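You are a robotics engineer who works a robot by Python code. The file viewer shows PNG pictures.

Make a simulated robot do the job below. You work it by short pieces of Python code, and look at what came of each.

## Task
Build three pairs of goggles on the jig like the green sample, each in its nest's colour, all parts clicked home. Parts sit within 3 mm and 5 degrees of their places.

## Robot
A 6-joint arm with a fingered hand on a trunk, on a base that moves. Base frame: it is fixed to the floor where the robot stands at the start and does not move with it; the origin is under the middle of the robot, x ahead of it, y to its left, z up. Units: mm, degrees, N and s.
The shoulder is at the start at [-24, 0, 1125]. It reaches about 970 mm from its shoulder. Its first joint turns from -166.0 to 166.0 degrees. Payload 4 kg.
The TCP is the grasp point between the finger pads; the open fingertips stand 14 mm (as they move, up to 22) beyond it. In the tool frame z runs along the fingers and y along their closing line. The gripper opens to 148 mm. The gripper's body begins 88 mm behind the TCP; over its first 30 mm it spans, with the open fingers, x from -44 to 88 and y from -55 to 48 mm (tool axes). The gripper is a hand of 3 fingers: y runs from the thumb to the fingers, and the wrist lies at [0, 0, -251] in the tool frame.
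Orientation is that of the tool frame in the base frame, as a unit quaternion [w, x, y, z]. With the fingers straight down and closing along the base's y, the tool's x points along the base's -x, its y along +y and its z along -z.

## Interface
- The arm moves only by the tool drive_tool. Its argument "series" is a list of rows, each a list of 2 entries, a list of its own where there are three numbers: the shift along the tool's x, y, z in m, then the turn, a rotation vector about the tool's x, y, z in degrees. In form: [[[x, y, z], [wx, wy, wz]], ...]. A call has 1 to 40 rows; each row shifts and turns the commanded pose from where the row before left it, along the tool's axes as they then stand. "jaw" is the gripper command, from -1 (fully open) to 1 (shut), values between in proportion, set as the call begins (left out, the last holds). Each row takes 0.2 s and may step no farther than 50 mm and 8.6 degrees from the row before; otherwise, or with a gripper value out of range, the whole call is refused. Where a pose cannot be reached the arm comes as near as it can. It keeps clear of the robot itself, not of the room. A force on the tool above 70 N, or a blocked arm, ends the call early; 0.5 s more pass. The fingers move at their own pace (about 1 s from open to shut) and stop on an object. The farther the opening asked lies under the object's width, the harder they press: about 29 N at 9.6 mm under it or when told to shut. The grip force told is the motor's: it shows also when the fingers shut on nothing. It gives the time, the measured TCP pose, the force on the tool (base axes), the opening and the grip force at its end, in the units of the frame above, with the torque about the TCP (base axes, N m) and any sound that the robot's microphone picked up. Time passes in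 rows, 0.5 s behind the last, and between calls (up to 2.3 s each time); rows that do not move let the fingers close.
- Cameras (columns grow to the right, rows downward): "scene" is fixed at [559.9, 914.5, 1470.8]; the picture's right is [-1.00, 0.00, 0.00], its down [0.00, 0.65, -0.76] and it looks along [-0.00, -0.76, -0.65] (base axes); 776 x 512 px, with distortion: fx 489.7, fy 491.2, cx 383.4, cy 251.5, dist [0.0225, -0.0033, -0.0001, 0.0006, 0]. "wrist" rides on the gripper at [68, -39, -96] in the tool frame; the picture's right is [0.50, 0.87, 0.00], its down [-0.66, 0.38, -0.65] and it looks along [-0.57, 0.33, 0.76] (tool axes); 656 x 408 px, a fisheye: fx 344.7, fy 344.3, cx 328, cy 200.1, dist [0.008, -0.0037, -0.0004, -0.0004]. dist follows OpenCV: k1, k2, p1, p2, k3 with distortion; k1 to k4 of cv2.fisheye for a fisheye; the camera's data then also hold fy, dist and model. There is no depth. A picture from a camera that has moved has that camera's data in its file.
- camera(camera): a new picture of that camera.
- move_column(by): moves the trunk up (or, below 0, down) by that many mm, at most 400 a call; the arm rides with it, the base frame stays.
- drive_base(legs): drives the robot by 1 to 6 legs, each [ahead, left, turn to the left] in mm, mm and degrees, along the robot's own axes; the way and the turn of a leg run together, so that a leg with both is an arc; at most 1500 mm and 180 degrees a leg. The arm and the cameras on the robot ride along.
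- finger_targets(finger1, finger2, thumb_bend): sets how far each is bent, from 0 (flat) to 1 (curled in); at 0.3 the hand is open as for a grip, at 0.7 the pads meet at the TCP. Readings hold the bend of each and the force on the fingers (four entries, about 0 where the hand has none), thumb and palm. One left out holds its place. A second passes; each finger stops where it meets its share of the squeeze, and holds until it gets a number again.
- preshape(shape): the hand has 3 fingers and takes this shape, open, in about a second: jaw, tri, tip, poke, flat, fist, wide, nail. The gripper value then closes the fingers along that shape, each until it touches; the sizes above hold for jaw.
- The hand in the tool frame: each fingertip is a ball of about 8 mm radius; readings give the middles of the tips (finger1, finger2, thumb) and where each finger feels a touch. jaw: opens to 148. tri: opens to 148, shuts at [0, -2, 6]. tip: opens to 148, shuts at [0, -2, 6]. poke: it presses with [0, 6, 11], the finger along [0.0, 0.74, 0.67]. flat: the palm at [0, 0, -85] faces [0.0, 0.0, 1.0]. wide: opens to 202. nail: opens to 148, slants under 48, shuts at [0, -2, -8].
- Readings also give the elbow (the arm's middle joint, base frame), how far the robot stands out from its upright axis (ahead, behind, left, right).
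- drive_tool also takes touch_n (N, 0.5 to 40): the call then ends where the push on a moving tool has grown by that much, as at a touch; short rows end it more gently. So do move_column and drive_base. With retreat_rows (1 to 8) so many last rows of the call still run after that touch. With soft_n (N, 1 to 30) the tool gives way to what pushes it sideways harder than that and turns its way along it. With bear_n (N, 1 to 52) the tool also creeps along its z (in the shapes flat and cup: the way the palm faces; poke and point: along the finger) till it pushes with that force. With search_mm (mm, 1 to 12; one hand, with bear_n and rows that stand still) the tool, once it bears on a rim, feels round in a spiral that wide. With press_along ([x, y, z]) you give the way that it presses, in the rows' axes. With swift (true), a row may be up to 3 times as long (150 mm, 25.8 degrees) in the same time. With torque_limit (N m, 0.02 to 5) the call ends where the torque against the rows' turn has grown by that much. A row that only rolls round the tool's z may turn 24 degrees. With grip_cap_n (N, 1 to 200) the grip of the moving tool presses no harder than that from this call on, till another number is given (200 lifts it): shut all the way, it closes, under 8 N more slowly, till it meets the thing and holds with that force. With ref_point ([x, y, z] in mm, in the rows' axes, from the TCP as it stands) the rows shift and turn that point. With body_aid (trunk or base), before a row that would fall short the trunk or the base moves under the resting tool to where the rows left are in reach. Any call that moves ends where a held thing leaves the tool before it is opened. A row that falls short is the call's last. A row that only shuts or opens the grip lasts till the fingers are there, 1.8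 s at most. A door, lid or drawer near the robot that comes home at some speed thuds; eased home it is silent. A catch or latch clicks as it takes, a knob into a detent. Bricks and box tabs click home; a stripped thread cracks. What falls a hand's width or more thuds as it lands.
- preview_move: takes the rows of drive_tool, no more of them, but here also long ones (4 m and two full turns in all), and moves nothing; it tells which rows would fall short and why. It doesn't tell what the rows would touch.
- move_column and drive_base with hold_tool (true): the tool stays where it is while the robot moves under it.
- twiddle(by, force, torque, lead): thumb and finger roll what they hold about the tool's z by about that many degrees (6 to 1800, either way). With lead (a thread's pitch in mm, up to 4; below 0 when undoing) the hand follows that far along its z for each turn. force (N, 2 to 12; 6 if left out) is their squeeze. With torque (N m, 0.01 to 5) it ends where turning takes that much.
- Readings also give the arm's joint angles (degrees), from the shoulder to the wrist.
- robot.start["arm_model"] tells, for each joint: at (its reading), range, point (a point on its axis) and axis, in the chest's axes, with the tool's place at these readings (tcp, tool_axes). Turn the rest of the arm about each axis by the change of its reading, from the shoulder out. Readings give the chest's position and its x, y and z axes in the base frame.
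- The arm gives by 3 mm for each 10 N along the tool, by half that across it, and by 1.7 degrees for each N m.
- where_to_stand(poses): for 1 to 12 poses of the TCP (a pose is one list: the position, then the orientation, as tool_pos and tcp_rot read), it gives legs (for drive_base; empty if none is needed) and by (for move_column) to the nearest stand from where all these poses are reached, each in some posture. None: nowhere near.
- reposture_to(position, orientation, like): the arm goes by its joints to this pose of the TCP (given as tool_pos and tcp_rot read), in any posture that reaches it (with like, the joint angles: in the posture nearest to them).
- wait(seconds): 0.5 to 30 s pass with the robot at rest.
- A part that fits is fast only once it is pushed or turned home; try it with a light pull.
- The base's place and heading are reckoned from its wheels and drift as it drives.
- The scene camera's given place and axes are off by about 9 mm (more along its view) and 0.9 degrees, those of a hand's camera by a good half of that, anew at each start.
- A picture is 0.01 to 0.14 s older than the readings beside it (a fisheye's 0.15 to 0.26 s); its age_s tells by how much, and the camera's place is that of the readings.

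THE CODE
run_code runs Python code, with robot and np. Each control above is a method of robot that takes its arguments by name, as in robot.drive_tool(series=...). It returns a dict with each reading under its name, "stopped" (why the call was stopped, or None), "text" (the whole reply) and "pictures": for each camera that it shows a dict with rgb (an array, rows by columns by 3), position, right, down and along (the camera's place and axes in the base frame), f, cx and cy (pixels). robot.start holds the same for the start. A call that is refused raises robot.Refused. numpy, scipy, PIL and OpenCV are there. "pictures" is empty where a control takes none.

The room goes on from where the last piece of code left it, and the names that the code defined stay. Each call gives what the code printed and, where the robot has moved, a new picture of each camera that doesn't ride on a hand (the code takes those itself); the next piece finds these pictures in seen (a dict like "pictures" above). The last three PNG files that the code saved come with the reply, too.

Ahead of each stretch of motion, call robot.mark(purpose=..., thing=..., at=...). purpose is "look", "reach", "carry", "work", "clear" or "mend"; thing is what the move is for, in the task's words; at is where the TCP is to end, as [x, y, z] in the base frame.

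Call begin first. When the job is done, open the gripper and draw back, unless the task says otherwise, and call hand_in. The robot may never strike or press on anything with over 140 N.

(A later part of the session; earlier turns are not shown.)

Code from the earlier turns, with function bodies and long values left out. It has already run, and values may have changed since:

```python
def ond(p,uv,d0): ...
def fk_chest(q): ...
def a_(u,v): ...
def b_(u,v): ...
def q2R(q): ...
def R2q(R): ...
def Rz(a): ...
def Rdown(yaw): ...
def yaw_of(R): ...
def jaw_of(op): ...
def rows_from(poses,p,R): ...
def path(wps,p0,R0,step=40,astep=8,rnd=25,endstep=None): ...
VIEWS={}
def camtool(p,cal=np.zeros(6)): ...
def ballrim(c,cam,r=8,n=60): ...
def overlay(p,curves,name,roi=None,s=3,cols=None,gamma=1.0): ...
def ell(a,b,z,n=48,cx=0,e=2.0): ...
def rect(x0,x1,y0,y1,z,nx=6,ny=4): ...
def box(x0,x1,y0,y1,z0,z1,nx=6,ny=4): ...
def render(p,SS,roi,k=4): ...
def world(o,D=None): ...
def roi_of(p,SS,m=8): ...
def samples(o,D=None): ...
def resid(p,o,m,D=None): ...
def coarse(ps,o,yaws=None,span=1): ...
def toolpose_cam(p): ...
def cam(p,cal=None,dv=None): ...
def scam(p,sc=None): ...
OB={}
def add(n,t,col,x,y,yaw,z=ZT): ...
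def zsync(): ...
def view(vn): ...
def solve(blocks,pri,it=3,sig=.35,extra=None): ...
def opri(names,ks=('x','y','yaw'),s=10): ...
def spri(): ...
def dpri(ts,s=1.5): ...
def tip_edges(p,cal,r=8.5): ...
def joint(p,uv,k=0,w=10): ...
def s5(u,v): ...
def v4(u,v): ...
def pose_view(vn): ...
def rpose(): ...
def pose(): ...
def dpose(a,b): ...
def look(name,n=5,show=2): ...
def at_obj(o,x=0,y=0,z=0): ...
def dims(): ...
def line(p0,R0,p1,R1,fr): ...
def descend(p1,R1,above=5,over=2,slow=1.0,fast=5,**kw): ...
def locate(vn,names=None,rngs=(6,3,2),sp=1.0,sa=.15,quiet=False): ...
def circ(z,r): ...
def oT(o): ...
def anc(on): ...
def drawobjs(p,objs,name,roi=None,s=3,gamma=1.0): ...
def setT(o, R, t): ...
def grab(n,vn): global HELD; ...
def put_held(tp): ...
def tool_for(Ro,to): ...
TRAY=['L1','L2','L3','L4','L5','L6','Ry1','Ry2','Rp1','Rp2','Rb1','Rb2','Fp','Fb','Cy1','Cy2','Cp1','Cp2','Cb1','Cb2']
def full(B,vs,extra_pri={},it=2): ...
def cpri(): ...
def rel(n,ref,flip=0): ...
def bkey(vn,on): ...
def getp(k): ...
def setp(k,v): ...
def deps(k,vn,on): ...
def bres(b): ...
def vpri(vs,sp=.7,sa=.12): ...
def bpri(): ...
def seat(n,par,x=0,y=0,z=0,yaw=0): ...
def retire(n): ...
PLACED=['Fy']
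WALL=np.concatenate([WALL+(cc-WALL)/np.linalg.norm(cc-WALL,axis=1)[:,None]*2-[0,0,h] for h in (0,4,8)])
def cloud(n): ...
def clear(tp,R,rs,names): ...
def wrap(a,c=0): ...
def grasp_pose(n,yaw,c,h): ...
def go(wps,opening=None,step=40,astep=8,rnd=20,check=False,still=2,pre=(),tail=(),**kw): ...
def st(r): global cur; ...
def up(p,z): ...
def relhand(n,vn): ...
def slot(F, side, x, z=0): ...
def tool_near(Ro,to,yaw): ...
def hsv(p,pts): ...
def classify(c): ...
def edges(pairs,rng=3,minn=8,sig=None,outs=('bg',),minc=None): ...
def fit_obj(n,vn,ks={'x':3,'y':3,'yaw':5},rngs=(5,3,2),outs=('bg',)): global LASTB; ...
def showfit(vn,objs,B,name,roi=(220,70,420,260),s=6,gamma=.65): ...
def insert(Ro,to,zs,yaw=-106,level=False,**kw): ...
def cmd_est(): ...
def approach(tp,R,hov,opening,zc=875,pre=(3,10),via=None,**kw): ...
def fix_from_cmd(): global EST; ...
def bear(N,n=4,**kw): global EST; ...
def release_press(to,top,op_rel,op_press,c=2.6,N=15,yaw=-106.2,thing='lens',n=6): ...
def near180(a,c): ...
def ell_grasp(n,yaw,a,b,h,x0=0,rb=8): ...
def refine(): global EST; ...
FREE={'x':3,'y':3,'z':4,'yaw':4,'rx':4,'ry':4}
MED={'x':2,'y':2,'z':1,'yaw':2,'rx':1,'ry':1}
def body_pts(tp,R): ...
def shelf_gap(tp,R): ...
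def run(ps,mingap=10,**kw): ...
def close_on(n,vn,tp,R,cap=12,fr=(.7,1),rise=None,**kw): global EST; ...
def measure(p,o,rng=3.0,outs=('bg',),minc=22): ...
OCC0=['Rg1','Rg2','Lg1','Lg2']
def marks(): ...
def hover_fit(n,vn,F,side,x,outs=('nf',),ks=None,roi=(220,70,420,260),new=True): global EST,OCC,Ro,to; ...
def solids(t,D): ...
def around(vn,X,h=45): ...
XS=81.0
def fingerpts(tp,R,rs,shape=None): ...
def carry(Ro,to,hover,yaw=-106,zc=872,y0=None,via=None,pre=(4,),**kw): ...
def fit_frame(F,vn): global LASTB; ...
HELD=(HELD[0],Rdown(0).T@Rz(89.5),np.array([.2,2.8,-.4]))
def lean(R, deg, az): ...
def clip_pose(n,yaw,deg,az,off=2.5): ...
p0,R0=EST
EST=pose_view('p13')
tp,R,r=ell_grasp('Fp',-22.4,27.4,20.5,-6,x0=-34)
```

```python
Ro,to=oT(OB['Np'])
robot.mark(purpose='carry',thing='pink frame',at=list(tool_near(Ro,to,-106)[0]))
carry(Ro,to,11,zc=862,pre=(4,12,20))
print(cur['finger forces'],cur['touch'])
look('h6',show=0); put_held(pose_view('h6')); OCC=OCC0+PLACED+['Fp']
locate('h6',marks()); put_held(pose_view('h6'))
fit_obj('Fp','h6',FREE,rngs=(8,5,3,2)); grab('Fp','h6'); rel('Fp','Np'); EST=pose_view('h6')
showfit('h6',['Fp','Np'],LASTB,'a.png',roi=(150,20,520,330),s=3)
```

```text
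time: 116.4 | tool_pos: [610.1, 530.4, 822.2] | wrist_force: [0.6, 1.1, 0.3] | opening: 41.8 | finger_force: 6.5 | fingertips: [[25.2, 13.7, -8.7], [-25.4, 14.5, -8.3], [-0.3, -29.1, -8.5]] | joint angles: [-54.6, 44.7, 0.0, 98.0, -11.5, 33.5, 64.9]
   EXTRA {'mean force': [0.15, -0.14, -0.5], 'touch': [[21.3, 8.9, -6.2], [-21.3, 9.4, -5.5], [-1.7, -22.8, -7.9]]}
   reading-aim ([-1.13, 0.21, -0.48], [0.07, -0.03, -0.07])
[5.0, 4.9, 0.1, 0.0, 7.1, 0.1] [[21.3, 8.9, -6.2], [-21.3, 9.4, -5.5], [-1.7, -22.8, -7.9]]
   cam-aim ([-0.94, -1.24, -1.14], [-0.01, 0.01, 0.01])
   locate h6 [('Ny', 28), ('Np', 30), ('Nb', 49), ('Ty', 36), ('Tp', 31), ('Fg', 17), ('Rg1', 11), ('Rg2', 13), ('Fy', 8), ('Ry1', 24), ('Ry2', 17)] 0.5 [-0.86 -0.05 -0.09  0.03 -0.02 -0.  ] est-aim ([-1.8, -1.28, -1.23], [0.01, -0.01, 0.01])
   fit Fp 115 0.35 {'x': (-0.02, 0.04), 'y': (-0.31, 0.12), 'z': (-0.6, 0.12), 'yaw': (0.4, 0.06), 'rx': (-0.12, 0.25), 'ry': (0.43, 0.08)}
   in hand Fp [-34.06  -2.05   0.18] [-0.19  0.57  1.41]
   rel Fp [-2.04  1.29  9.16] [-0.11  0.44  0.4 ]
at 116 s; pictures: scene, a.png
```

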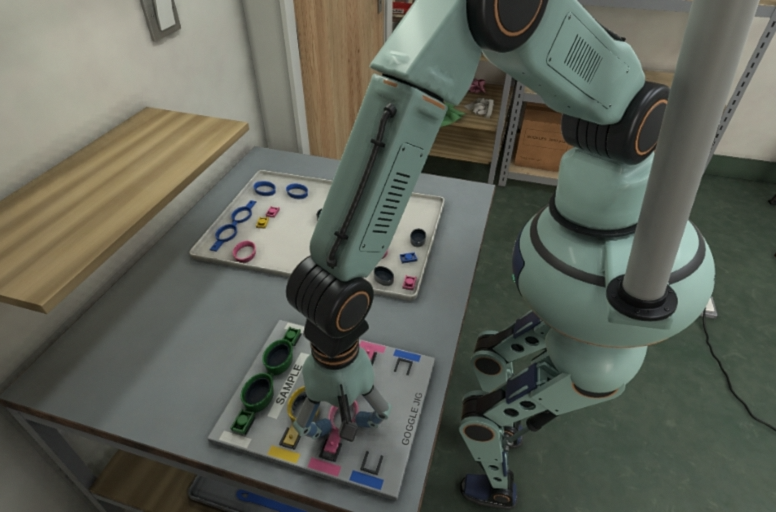

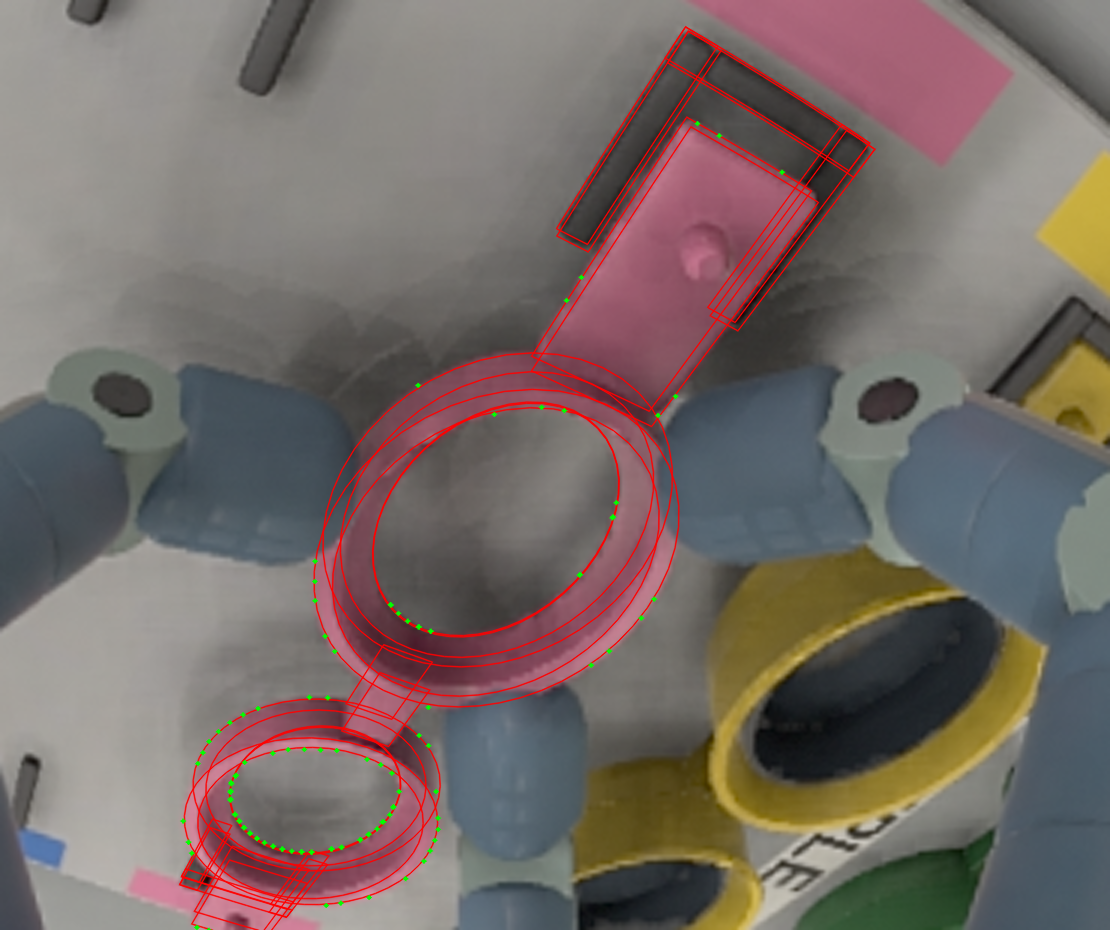

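```python
fit_obj('Fp','h6',MED,rngs=(3,2),outs=('bg','dark')); grab('Fp','h6'); rel('Fp','Np')
Ro,to=oT(OB['Np']); to=to+Ro@[.2,0,0]
insert(Ro,to,(7,5.2,4.6,4.6,4.6),level=True)
look('h7',show=0); put_held(pose_view('h7'))
locate('h7',marks()); put_held(pose_view('h7'))
fit_obj('Fp','h7',MED,rngs=(3,2),outs=('bg','dark')); grab('Fp','h7'); rel('Fp','Np'); EST=pose_view('h7')
showfit('h7',['Fp','Np'],LASTB,'a.png',roi=(150,20,520,350),s=3)
```

```text
fit Fp 191 0.51 {'x': (-0.0, 0.03), 'y': (-0.0, 0.09), 'z': (0.01, 0.09), 'yaw': (-0.05, 0.04), 'rx': (0.21, 0.21), 'ry': (-0.06, 0.07)}
   in hand Fp [-34.06  -2.06   0.16] [0.01 0.51 1.37]
   rel Fp [-2.05  1.29  9.17] [0.09 0.38 0.36]
time: 117.5 | tool_pos: [612.6, 532.7, 816.8] | wrist_force: [0.0, 0.3, 0.1] | opening: 41.3 | finger_force: 6.9 | fingertips: [[23.9, 14.1, -8.4], [-25.4, 14.5, -8.3], [0.8, -29.4, -7.4]] | joint angles: [-54.8, 45.6, 0.0, 97.0, -12.2, 33.9, 65.6]
   EXTRA {'mean force': [0.24, 0.46, 0.01], 'touch': [[20.2, 9.2, -6.1], [-22.4, 8.6, -5.3], [-0.3, -23.6, -7.4]]}
   reading-aim ([1.1, 2.09, 0.16], [-0.02, -0.24, 0.35])
   cam-aim ([0.96, 0.16, 0.04], [-0.15, -0.23, 0.35])
   locate h7 [('Ny', 25), ('Np', 35), ('Nb', 33), ('Ty', 38), ('Tp', 31), ('Fg', 17), ('Rg1', 12), ('Rg2', 11), ('Ry1', 18), ('Ry2', 20)] 0.5 [-0.98 -0.11 -0.21  0.05 -0.02  0.04] est-aim ([-0.02, 0.05, -0.17], [-0.11, -0.25, 0.39])
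   fit Fp 199 0.68 {'x': (-0.85, 0.03), 'y': (0.13, 0.09), 'z': (0.38, 0.09), 'yaw': (-1.09, 0.04), 'rx': (-0.28, 0.21), 'ry': (-0.43, 0.08)}
   in hand Fp [-34.2   -2.9   -0.22] [-0.28  0.07  0.28]
   rel Fp [0.1  0.65 4.81] [-0.01 -0.46 -0.7 ]
at 118 s; pictures: scene, a.png
```

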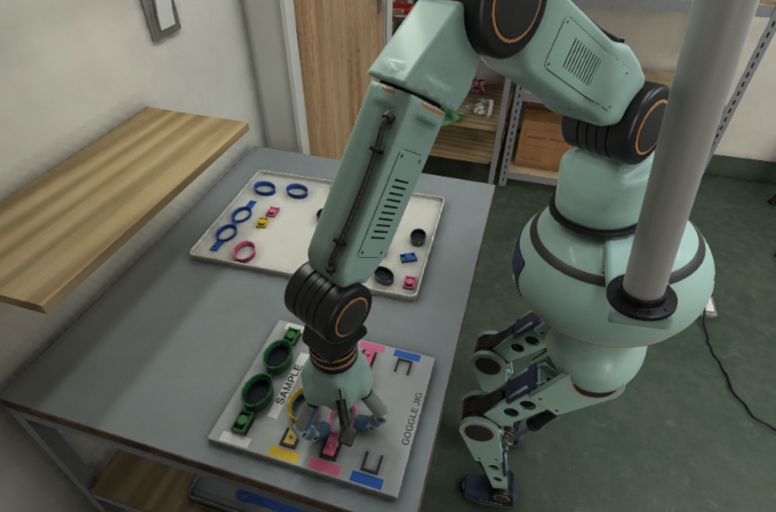

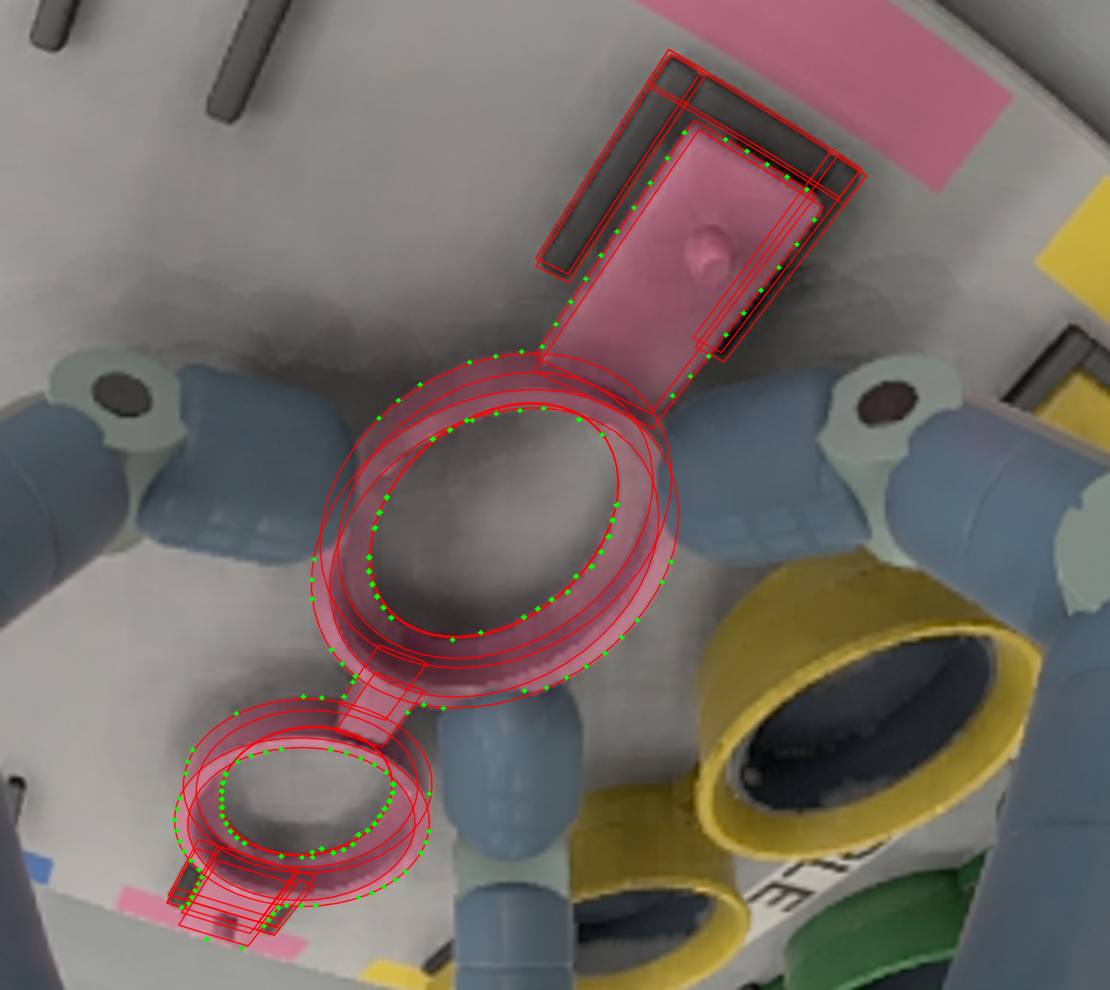

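```python
look('h7b',show=0); put_held(pose_view('h7b'))
locate('h7b',marks()); put_held(pose_view('h7b'))
fit_obj('Fp','h7b',MED,rngs=(4,3,2,2),outs=('bg',)); rel('Fp','Np')
fit_obj('Fp','h7b',MED,rngs=(2,2),outs=('bg','dark')); grab('Fp','h7b'); rel('Fp','Np'); EST=pose_view('h7b')
showfit('h7b',['Fp','Np'],LASTB,'a.png',roi=(190,220,330,350),s=7)
showfit('h7b',[],[],'b.png',roi=(190,220,330,350),s=7)
print(np.abs(VIEWS['h7b']['rgb']-VIEWS['h7']['rgb']).mean())
```

```text
cam-aim ([0.98, 0.11, 0.21], [-0.05, 0.02, -0.04])
   locate h7b [('Ny', 25), ('Np', 32), ('Nb', 33), ('Ty', 38), ('Tp', 29), ('Fg', 17), ('Rg1', 12), ('Rg2', 11), ('Ry1', 19), ('Ry2', 20)] 0.5 [-0.99 -0.12 -0.21  0.04 -0.03  0.04] est-aim ([-0.01, -0.0, -0.0], [-0.01, -0.0, 0.0])
   fit Fp 67 0.41 {'x': (0.04, 0.04), 'y': (0.0, 0.23), 'z': (-0.18, 0.19), 'yaw': (0.11, 0.07), 'rx': (-0.18, 0.32), 'ry': (0.3, 0.13)}
   rel Fp [0.11 0.62 4.63] [-0.19 -0.17 -0.59]
   fit Fp 196 0.7 {'x': (-0.05, 0.03), 'y': (-0.03, 0.09), 'z': (0.15, 0.09), 'yaw': (-0.12, 0.04), 'rx': (0.09, 0.22), 'ry': (-0.33, 0.08)}
   in hand Fp [-34.23  -2.9   -0.19] [-0.37  0.04  0.27]
   rel Fp [0.07 0.66 4.78] [-0.1  -0.5  -0.71]
1.0368128
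at 118 s; pictures: a.png, b.png
```

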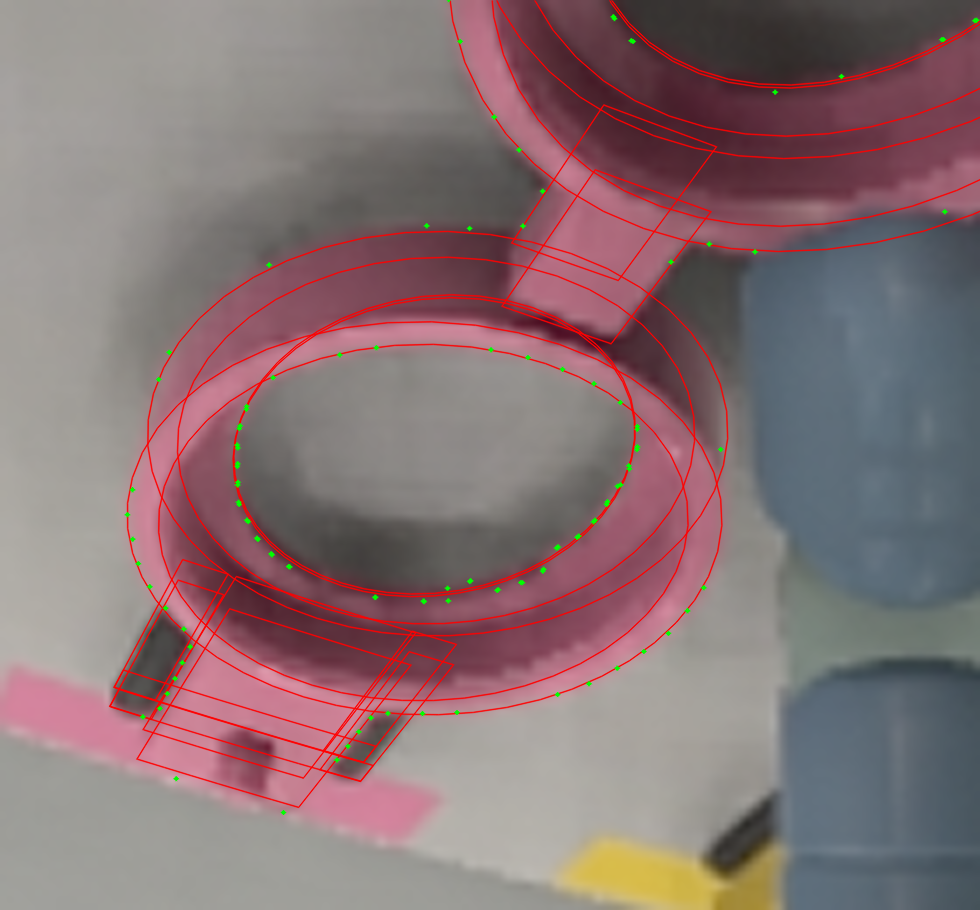

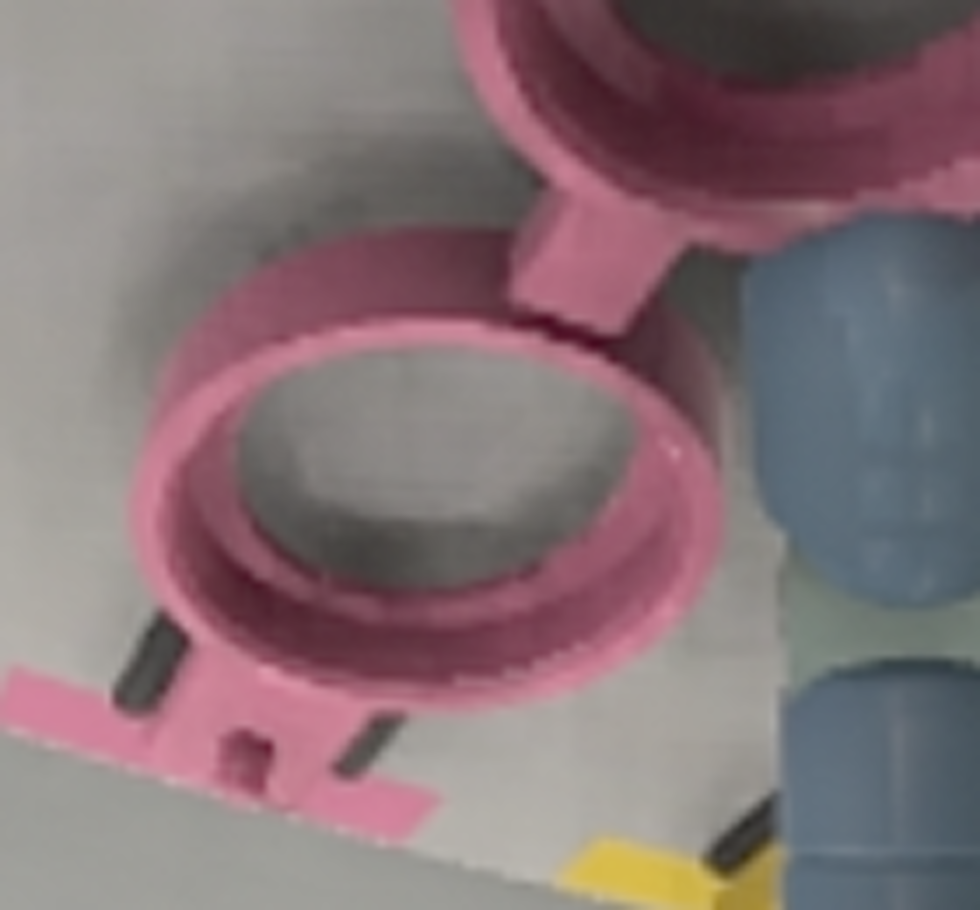

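```python
fit_obj('Fp','h7b',MED,rngs=(2,),outs=('bg',)); grab('Fp','h7b'); rel('Fp','Np')
insert(Ro,to,(4.3,4.0,3.8,3.0,2.0,1.0,0.0,-0.6,-0.6,-0.6),touch_n=4)
look('i6',show=0); put_held(pose_view('i6'))
locate('i6',marks()); put_held(pose_view('i6'))
fit_obj('Fp','i6',MED,rngs=(4,3,2),outs=('bg',)); rel('Fp','Np')
fit_obj('Fp','i6',MED,rngs=(2,2),outs=('bg','dark')); grab('Fp','i6'); rel('Fp','Np'); EST=pose_view('i6')
showfit('i6',['Fp','Np'],LASTB,'a.png',roi=(150,20,520,350),s=3);showfit('i6',[],[],'b.png',roi=(150,20,520,350),s=3)
```

```text
fit Fp 72 0.51 {'x': (0.05, 0.04), 'y': (-0.11, 0.24), 'z': (-0.25, 0.19), 'yaw': (0.06, 0.07), 'rx': (0.01, 0.31), 'ry': (0.11, 0.12)}
   in hand Fp [-34.32  -2.82   0.06] [-0.36  0.15  0.33]
   rel Fp [-0.03  0.58  4.54] [-0.08 -0.39 -0.65]
time: 119.8 | tool_pos: [612.7, 530.2, 814.0] | wrist_force: [-0.2, 0.6, 1.4] | opening: 41.0 | finger_force: 6.9 | fingertips: [[23.9, 14.1, -8.4], [-25.4, 14.5, -8.3], [-0.1, -29.6, -9.0]] | joint angles: [-54.5, 45.9, 0.0, 97.2, -11.7, 33.0, 64.5]
   EXTRA {'mean force': [-0.43, -0.18, 2.85], 'touch': [[20.7, 8.1, -5.8], [-22.4, 8.1, -5.7], [-0.1, -23.4, -7.2]]}
   reading-aim ([0.97, -0.65, 2.36], [-0.25, -0.04, -0.18])
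   cam-aim ([0.04, -0.84, 1.43], [-0.1, -0.11, -0.2])
   locate i6 [('Ny', 25), ('Np', 37), ('Nb', 25), ('Ty', 36), ('Tp', 33), ('Fg', 16), ('Rg1', 13), ('Rg2', 12), ('Ry1', 21), ('Ry2', 20)] 0.46 [-0.24 -0.02 -0.12 -0.04  0.01  0.05] est-aim ([-0.2, -0.86, 1.31], [-0.14, -0.1, -0.15])
   fit Fp 88 0.41 {'x': (-0.2, 0.04), 'y': (0.15, 0.21), 'z': (0.84, 0.19), 'yaw': (-0.28, 0.08), 'rx': (-1.26, 0.31), 'ry': (-1.14, 0.15)}
   rel Fp [-0.59  0.27  1.61] [-1.48 -1.09 -0.42]
   fit Fp 182 0.59 {'x': (-0.06, 0.03), 'y': (0.13, 0.11), 'z': (0.26, 0.11), 'yaw': (-0.03, 0.04), 'rx': (-0.44, 0.24), 'ry': (-0.34, 0.09)}
   in hand Fp [-34.13  -3.14  -1.04] [-2.05 -1.32  0.04]
   rel Fp [-0.48  0.36  1.87] [-1.92 -1.43 -0.44]
at 120 s; pictures: scene, a.png, b.png
```

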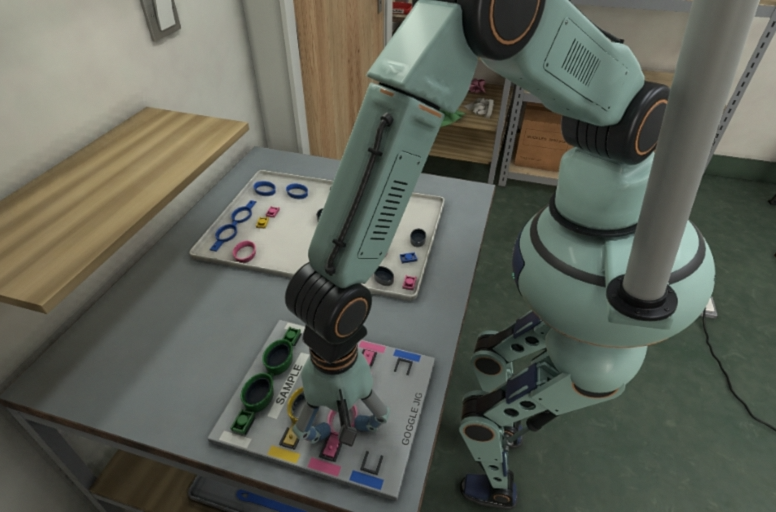

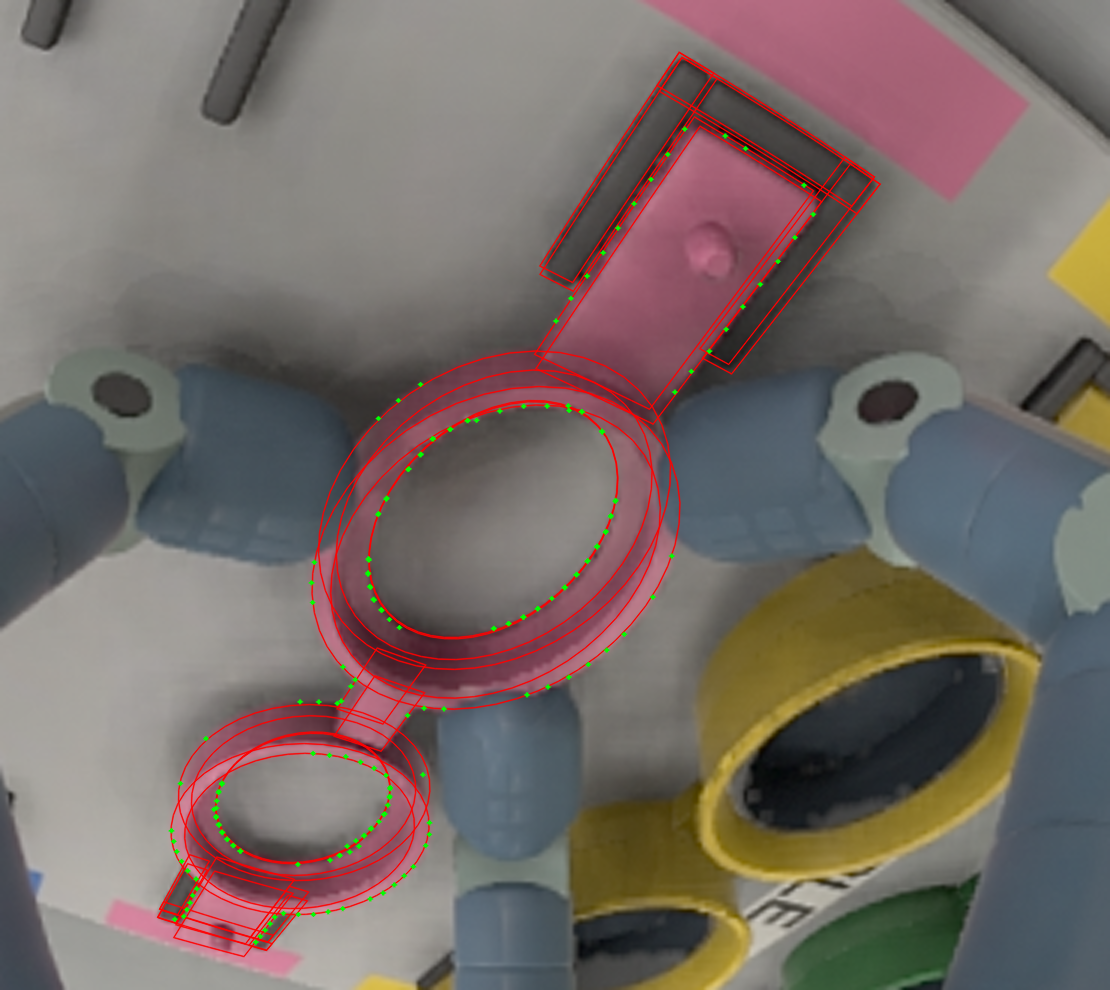

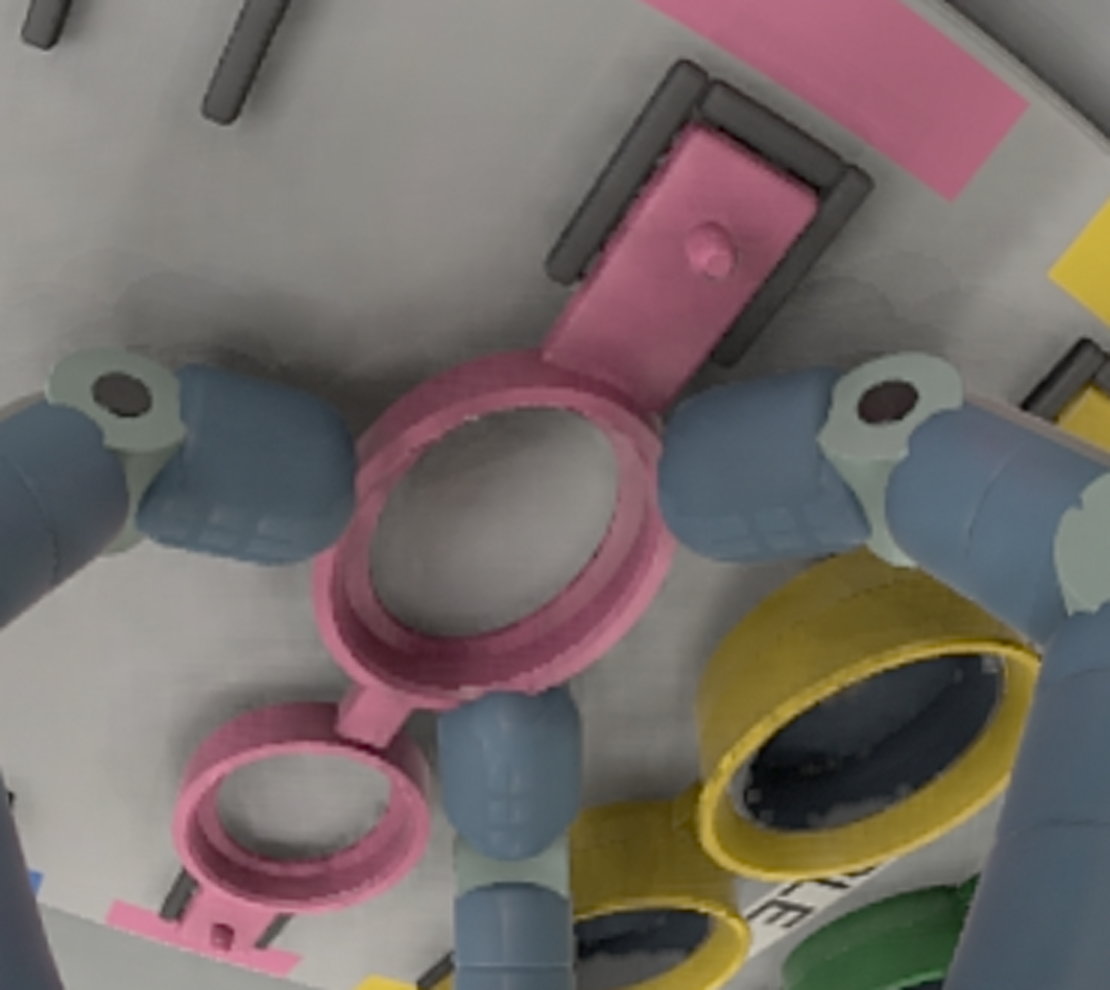

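```python
p,Rv=pose_view('i6'); EST=(np.r_[p[:2],VIEWS['i6']['aim'][0][2]],Rv)
HELD=(HELD[0],Rdown(0).T@Rz(0)@Rdown(0)@HELD[1],np.r_[HELD[2][:2],0.])
Rn,tn=oT(OB['Np']); Ro=Rn@Rz(.25); to=tn+Rn@[.35,-.2,0]
robot.mark(purpose='mend',thing='pink frame',at=list(tool_near(Ro,to,-106)[0]))
insert(Ro,to,(1.2,1.4,1.2,0.4,-0.5,-0.5,-0.5),touch_n=5)
look('i7',show=0); put_held(pose_view('i7'))
locate('i7',marks()); put_held(pose_view('i7'))
fit_obj('Fp','i7',FREE,rngs=(4,3,2),outs=('bg',)); rel('Fp','Np')
fit_obj('Fp','i7',MED,rngs=(2,2),outs=('bg','dark')); grab('Fp','i7'); rel('Fp','Np')
showfit('i7',['Fp','Np'],LASTB,'a.png',roi=(150,20,520,350),s=3);showfit('i7',[],[],'b.png',roi=(150,20,520,350),s=3)
```

```text
time: 121.4 | tool_pos: [612.1, 532.2, 812.9] | wrist_force: [-0.8, -3.6, 1.0] | opening: 42.1 | finger_force: 6.8 | fingertips: [[23.7, 14.7, -8.9], [-25.4, 14.5, -8.3], [-0.6, -29.3, -8.2]] | joint angles: [-54.3, 46.1, 0.0, 96.8, -10.4, 33.2, 62.7]
   EXTRA {'mean force': [0.06, -2.78, 1.27], 'touch': [[21.2, 9.3, -5.2], [-22.7, 8.5, -4.2], [-0.7, -23.5, -7.4]]}
   reading-aim ([0.18, 1.42, 1.22], [0.3, 0.37, -0.4])
   cam-aim ([0.35, 0.93, 0.42], [0.33, 0.53, -0.16])
   locate i7 [('Ny', 24), ('Np', 39), ('Nb', 23), ('Ty', 37), ('Tp', 39), ('Fg', 17), ('Rg1', 12), ('Rg2', 12), ('Ry1', 18), ('Ry2', 21)] 0.46 [-0.4  -0.22 -0.01  0.03 -0.14 -0.12] est-aim ([-0.05, 0.71, 0.41], [0.36, 0.38, -0.28])
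   fit Fp 136 0.28 {'x': (0.06, 0.03), 'y': (-0.49, 0.22), 'z': (0.3, 0.18), 'yaw': (0.22, 0.06), 'rx': (1.61, 0.25), 'ry': (1.35, 0.1)}
   rel Fp [0.58 0.01 0.1 ] [-0.91  0.26  0.17]
   fit Fp 196 0.38 {'x': (-0.02, 0.03), 'y': (0.18, 0.15), 'z': (0.13, 0.13), 'yaw': (-0.01, 0.04), 'rx': (-0.04, 0.22), 'ry': (0.01, 0.08)}
   in hand Fp [-34.41  -3.02  -0.44] [-0.49  0.04  0.24]
   rel Fp [0.75 0.08 0.24] [-0.95  0.27  0.17]
at 121 s; pictures: scene, a.png, b.png
```

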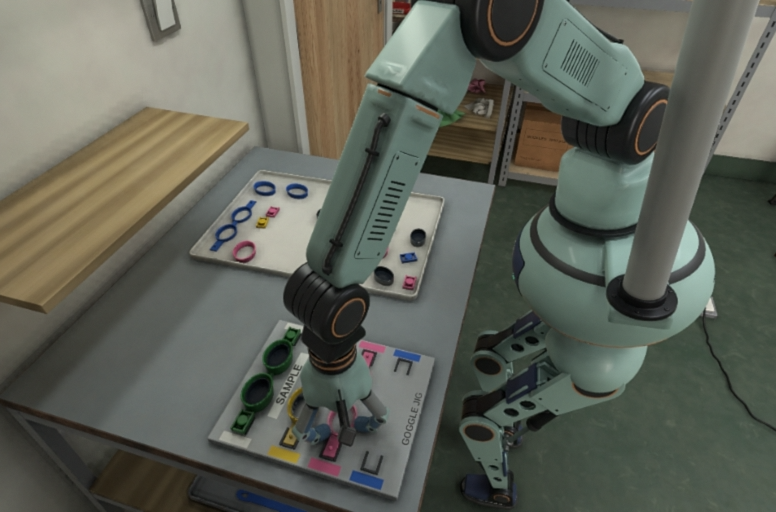

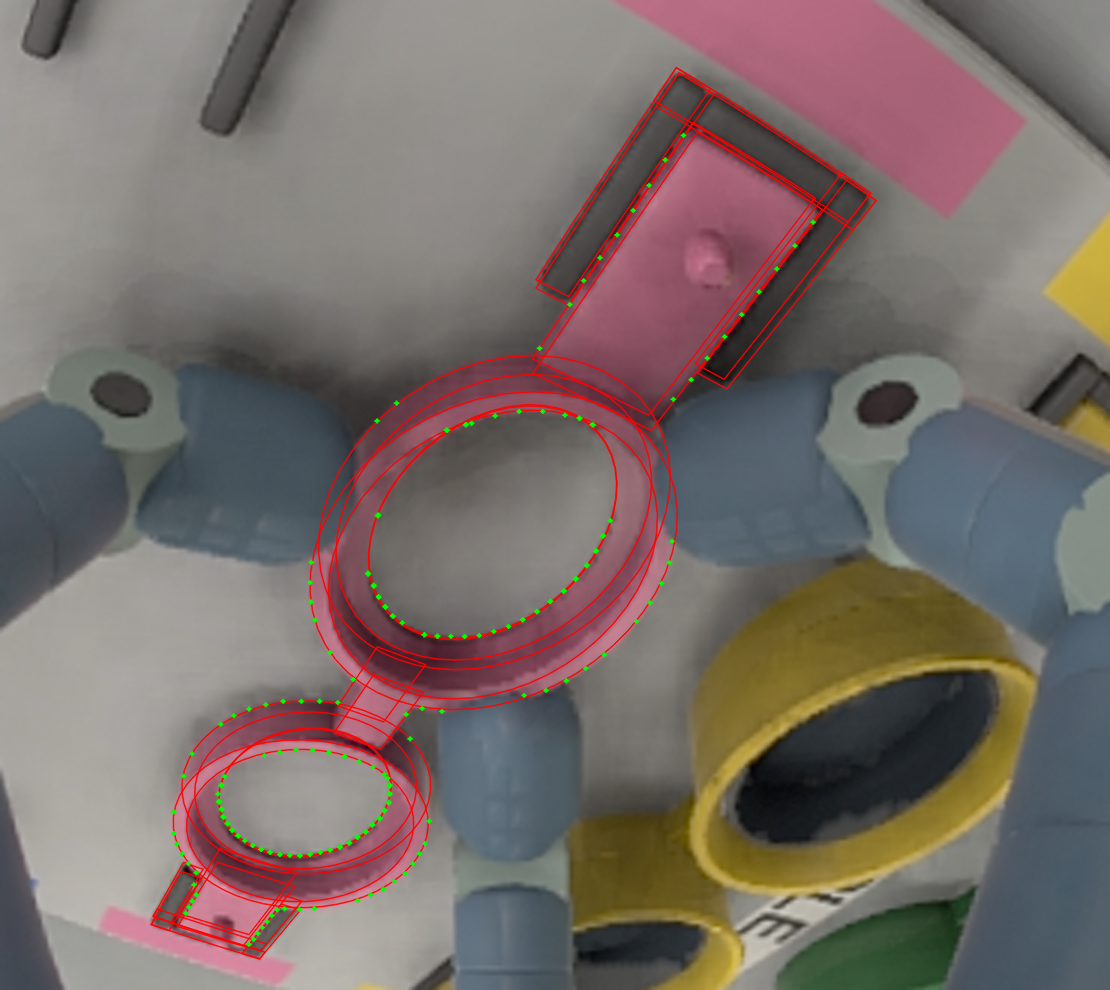

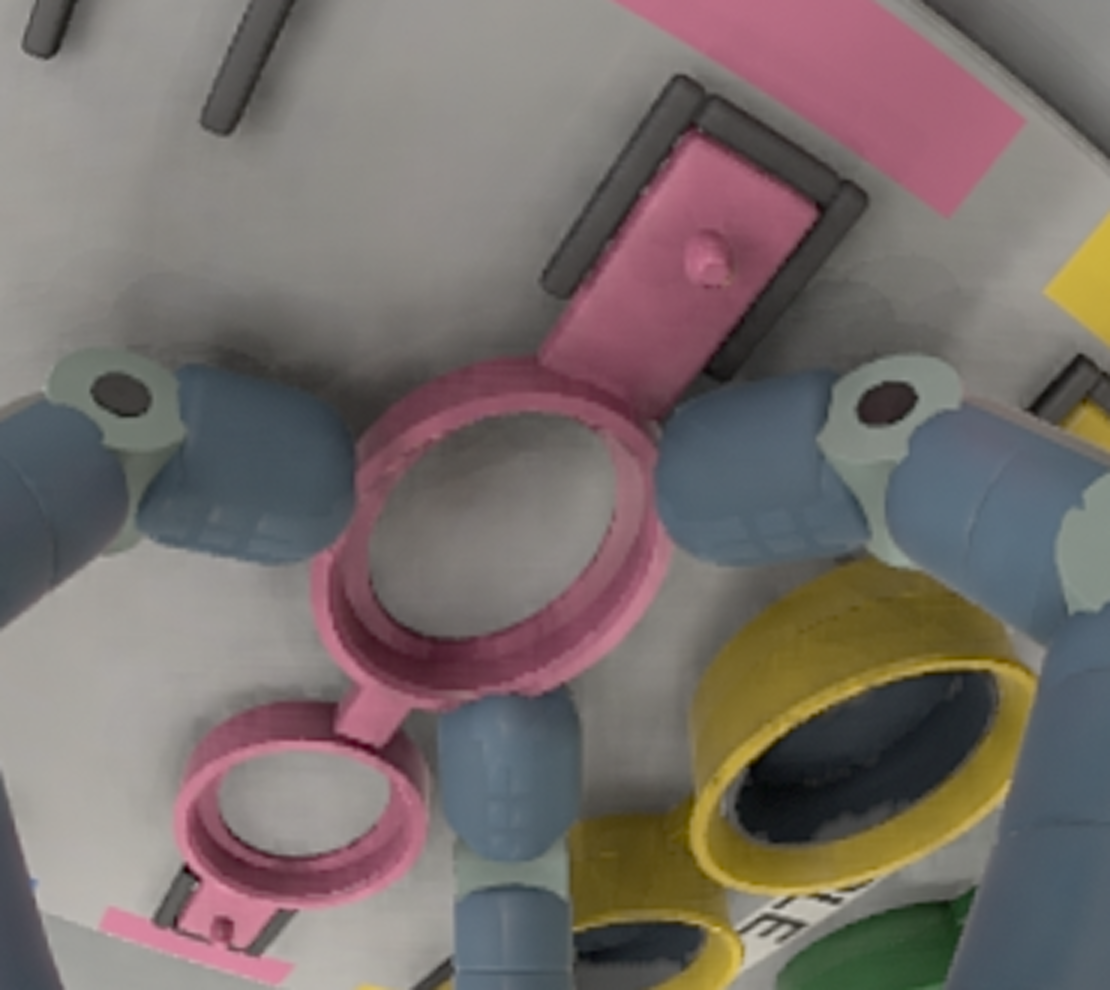

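```python
seat('Fp','Np',.5,.05,0,.1); PLACED.append('Fp'); OB.pop('st',None)
for n in ('L1','L2','L5','L6'):
    for k in (0,180):
        yaw=near180(OB[n]['yaw'],-60)-k
        tp,R,r=ell_grasp(n,yaw,23.55,16.5,2)
        print(n,round(yaw),round(r,1),np.round(tp),clear(tp,R,31,[m for m in TRAY if m!=n]+['wall']))
# clips at the pink nest, with yellow rings present
for side,yaw in ((-1,-16.5),(1,-196.5)):
    Ro_,to_=slot('Fp',side,XS); R=Rdown(yaw); tp=to_+[0,0,3.4]-R[:,1]*2.9
    for r in (19.5,22,24): print(side,r,clear(tp,R,r,['Ry1','Ry2','Cy1']))
```

```text
L1 -99 27.2 [483. 110. 812.] [(12.8, 'Cb2'), (23.7, 'Cb1'), (-2.3, 'wall')]
L1 -279 27.2 [477. 111. 812.] [(3.3, 'wall'), (-0.3, 'wall'), (16.2, 'Cb1')]
L2 -50 27.2 [554. 229. 812.] [(-0.9, 'wall'), (28.0, 'wall'), (11.7, 'Cb2')]
L2 -230 27.2 [550. 226. 812.] [(3.0, 'Rp1'), (2.0, 'Cp2'), (2.5, 'wall')]
L5 -78 27.2 [688.  40. 812.] [(96.6, 'Cp1'), (37.0, 'Rb1'), (71.8, 'L6')]
L5 -258 27.2 [682.  39. 812.] [(30.9, 'L6'), (69.8, 'Rp1'), (58.5, 'Cp1')]
L6 9 27.2 [658. -63. 812.] [(22.5, 'wall'), (32.1, 'Rb1'), (-3.3, 'wall')]
L6 -171 27.2 [659. -68. 812.] [(10.7, 'wall'), (-2.8, 'wall'), (38.3, 'L5')]
-1 19.5 [(54.2, 'Ry2'), (2.5, 'Ry2'), (40.6, 'Cy1')]
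-1 22 [(55.7, 'Ry2'), (0.8, 'Ry2'), (41.0, 'Cy1')]
-1 24 [(56.9, 'Ry2'), (-0.5, 'Ry2'), (41.4, 'Cy1')]
1 19.5 [(2.8, 'Ry1'), (54.5, 'Ry1'), (56.9, 'Ry1')]
1 22 [(1.1, 'Ry1'), (56.0, 'Ry1'), (58.7, 'Ry1')]
1 24 [(-0.3, 'Ry1'), (57.3, 'Ry1'), (60.1, 'Ry1')]
at 121 s; pictures: none, as the robot has not moved
```

```python
for n in ('L1','L2','L6'):
    for dy in (-30,-20,-10,0,10,20,30):
      out=[]
      for k in (0,180):
        yaw=near180(OB[n]['yaw'],-60)-k+dy
        tp,R,r=ell_grasp(n,yaw,23.55,16.5,2)
        c=clear(tp,R,30.5,[m for m in TRAY if m!=n]+['wall']); out.append((round(yaw),min(c)))
      print(n,dy,out)
print(WALL[:,2].min(),WALL[:,2].max())
```

```text
L1 -30 [(-129, (-2.5, 'wall')), (-309, (-2.4, 'wall'))]
L1 -20 [(-119, (-2.4, 'wall')), (-299, (-1.7, 'wall'))]
L1 -10 [(-109, (-2.4, 'wall')), (-289, (0.1, 'wall'))]
L1 0 [(-99, (-2.4, 'wall')), (-279, (-0.1, 'wall'))]
L1 10 [(-89, (-2.4, 'wall')), (-269, (-2.0, 'wall'))]
L1 20 [(-79, (-2.5, 'wall')), (-259, (-2.5, 'wall'))]
L1 30 [(-69, (-2.4, 'wall')), (-249, (-2.5, 'wall'))]
L2 -30 [(-80, (-0.2, 'wall')), (-260, (5.5, 'Cp2'))]
L2 -20 [(-70, (-0.7, 'wall')), (-250, (2.9, 'Cp2'))]
L2 -10 [(-60, (-0.9, 'wall')), (-240, (2.2, 'Cp2'))]
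L2 0 [(-50, (-0.7, 'wall')), (-230, (2.2, 'Cp2'))]
L2 10 [(-40, (0.2, 'wall')), (-220, (1.6, 'wall'))]
L2 20 [(-30, (2.2, 'wall')), (-210, (0.8, 'wall'))]
L2 30 [(-20, (5.5, 'Cp2')), (-200, (-0.2, 'wall'))]
L6 -30 [(-21, (-2.4, 'wall')), (-201, (-1.4, 'wall'))]
L6 -20 [(-11, (-2.8, 'wall')), (-191, (-0.9, 'wall'))]
L6 -10 [(-1, (-3.1, 'wall')), (-181, (-3.1, 'wall'))]
L6 0 [(9, (-3.3, 'wall')), (-171, (-2.9, 'wall'))]
L6 10 [(19, (-3.3, 'wall')), (-161, (-2.4, 'wall'))]
L6 20 [(29, (-2.7, 'wall')), (-151, (-2.3, 'wall'))]
L6 30 [(39, (-1.4, 'wall')), (-141, (-2.4, 'wall'))]
803.9602267600409 814.8370660453828
at 121 s; pictures: none, as the robot has not moved
```

```python
p,Rv=pose_view('i7'); fix_from_cmd(); print(EST[0]-p); EST=(EST[0],VIEWS['i7']['aim'][1])
tp,R,r=ell_grasp('L5',-78.1,23.55,16.5,2)
robot.mark(purpose='reach',thing='lens',at=list(tp))
approach(tp,R,10,47,zc=865,pre=(.4,4,13))
OCC=[]; look('p15',show=0); locate('p15',TRAY); EST=pose_view('p15'); fit_obj('L5','p15'); showfit('p15',['L5'],LASTB,'a.png',roi=(150,20,520,300),s=3)
```

```text
[ 0.95472883  2.14131602 -0.29014774]
time: 126.6 | tool_pos: [685.9, 39.0, 819.4] | wrist_force: [0.6, -0.3, 0.8] | opening: 47.5 | finger_force: 0.0 | fingertips: [[26.9, 14.4, -7.1], [-26.7, 14.7, -7.9], [0.3, -30.7, -8.4]] | joint angles: [1.9, 40.8, 0.0, 100.2, 0.3, 31.7, -30.5]
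   EXTRA {'mean force': [-0.07, 0.01, 0.06]}
   reading-aim ([-1.86, -1.12, -2.39], [0.04, 0.41, -0.13])
   cam-aim ([-1.27, -2.42, -1.86], [-0.04, 0.22, -0.11])
   locate p15 [('L5', 45), ('L6', 35), ('Rp2', 44), ('Rb1', 35), ('Rb2', 72), ('Fb', 57), ('Cy2', 8), ('Cp1', 34)] 0.36 [ 0.55  0.43 -1.02  0.11  0.03 -0.01] est-aim ([-0.72, -1.99, -2.88], [0.07, 0.25, -0.13])
   fit L5 45 0.5 {'x': (0.05, 0.05), 'y': (-0.01, 0.05), 'yaw': (0.63, 0.4)}
at 127 s; pictures: scene, a.png
```

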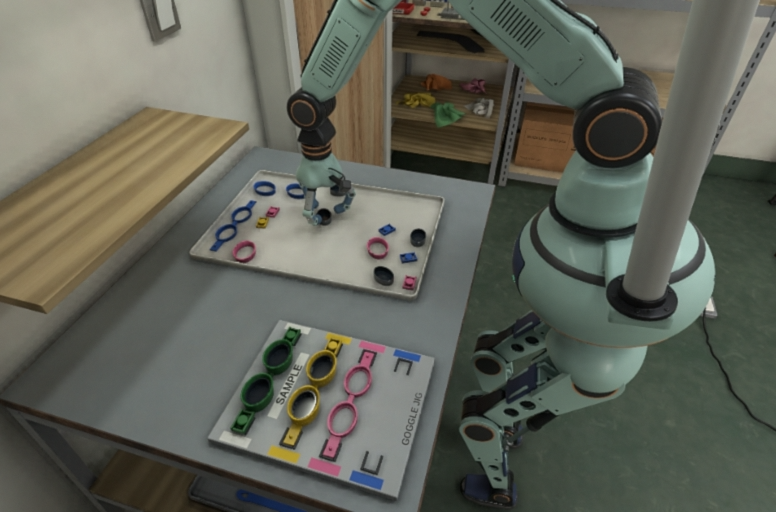

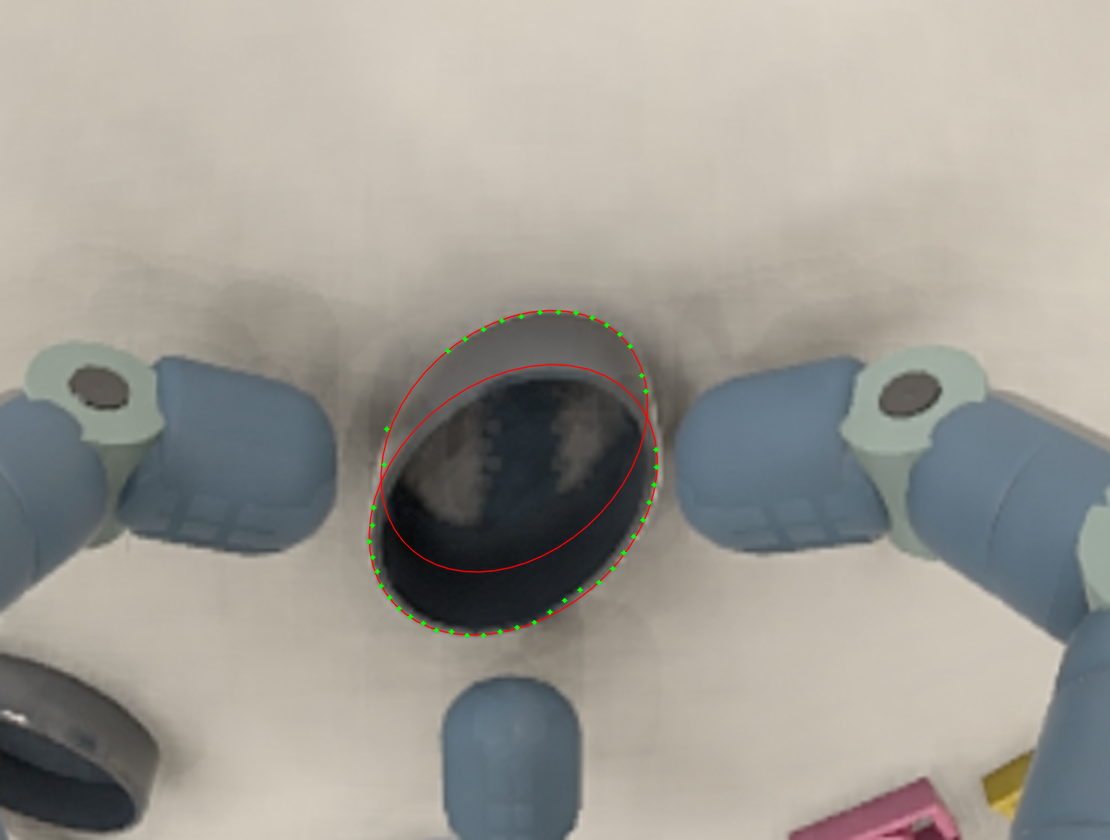

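```python
tp,R,r=ell_grasp('L5',OB['L5']['yaw'],23.55,16.5,2.2)
close_on('L5','p16',tp,R,cap=10); print(cur['finger forces'],cur['touch'])
```

```text
time: 127.3 | tool_pos: [687.7, 41.2, 812.4] | wrist_force: [0.1, -0.2, 0.0] | opening: 47.5 | finger_force: 0.1 | fingertips: [[26.9, 14.4, -7.1], [-26.7, 14.7, -7.9], [0.3, -30.7, -8.4]] | joint angles: [1.6, 41.6, 0.0, 100.0, 0.2, 31.1, -30.7]
   reading-aim ([-0.1, 1.06, 0.41], [-0.04, 0.32, -0.2])
time: 128.7 | tool_pos: [687.6, 41.0, 812.6] | wrist_force: [0.4, -0.2, 0.4] | opening: 34.3 | finger_force: 9.7 | fingertips: [[21.0, 11.9, -9.4], [-21.1, 13.6, -8.2], [0.0, -26.0, -8.2]] | joint angles: [1.6, 41.6, 0.0, 100.0, 0.2, 31.1, -30.7]
   EXTRA {'mean force': [0.12, -0.27, 0.27], 'touch': [[18.4, 5.5, -0.8], [-19.4, 6.6, -0.7], [0.2, -20.2, -3.5]]}
   reading-aim ([-0.2, 0.86, 0.61], [-0.04, 0.32, -0.2])
   cam-aim ([-0.69, -0.41, 0.86], [-0.1, 0.26, -0.17])
   locate p16 [('L6', 29), ('Rp2', 42), ('Rb1', 40), ('Rb2', 62), ('Fb', 68), ('Cp1', 37)] 0.3 [ 0.6   0.54 -0.48  0.16 -0.04 -0.1 ] est-aim ([-0.09, 0.13, 0.39], [0.06, 0.22, -0.27])
   fit L5 37 0.38 {'x': (-1.18, 0.06), 'y': (-0.14, 0.06), 'yaw': (1.27, 0.46)}
   in hand L5 [-0.06 -3.8   8.6 ] [ 0.2  -0.12  1.54]
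[6.1, 6.1, 0.1, 0.0, 7.4, 0.0] [[18.4, 5.5, -0.8], [-19.4, 6.6, -0.7], [0.2, -20.2, -3.5]]
at 129 s; pictures: scene, b.png
```

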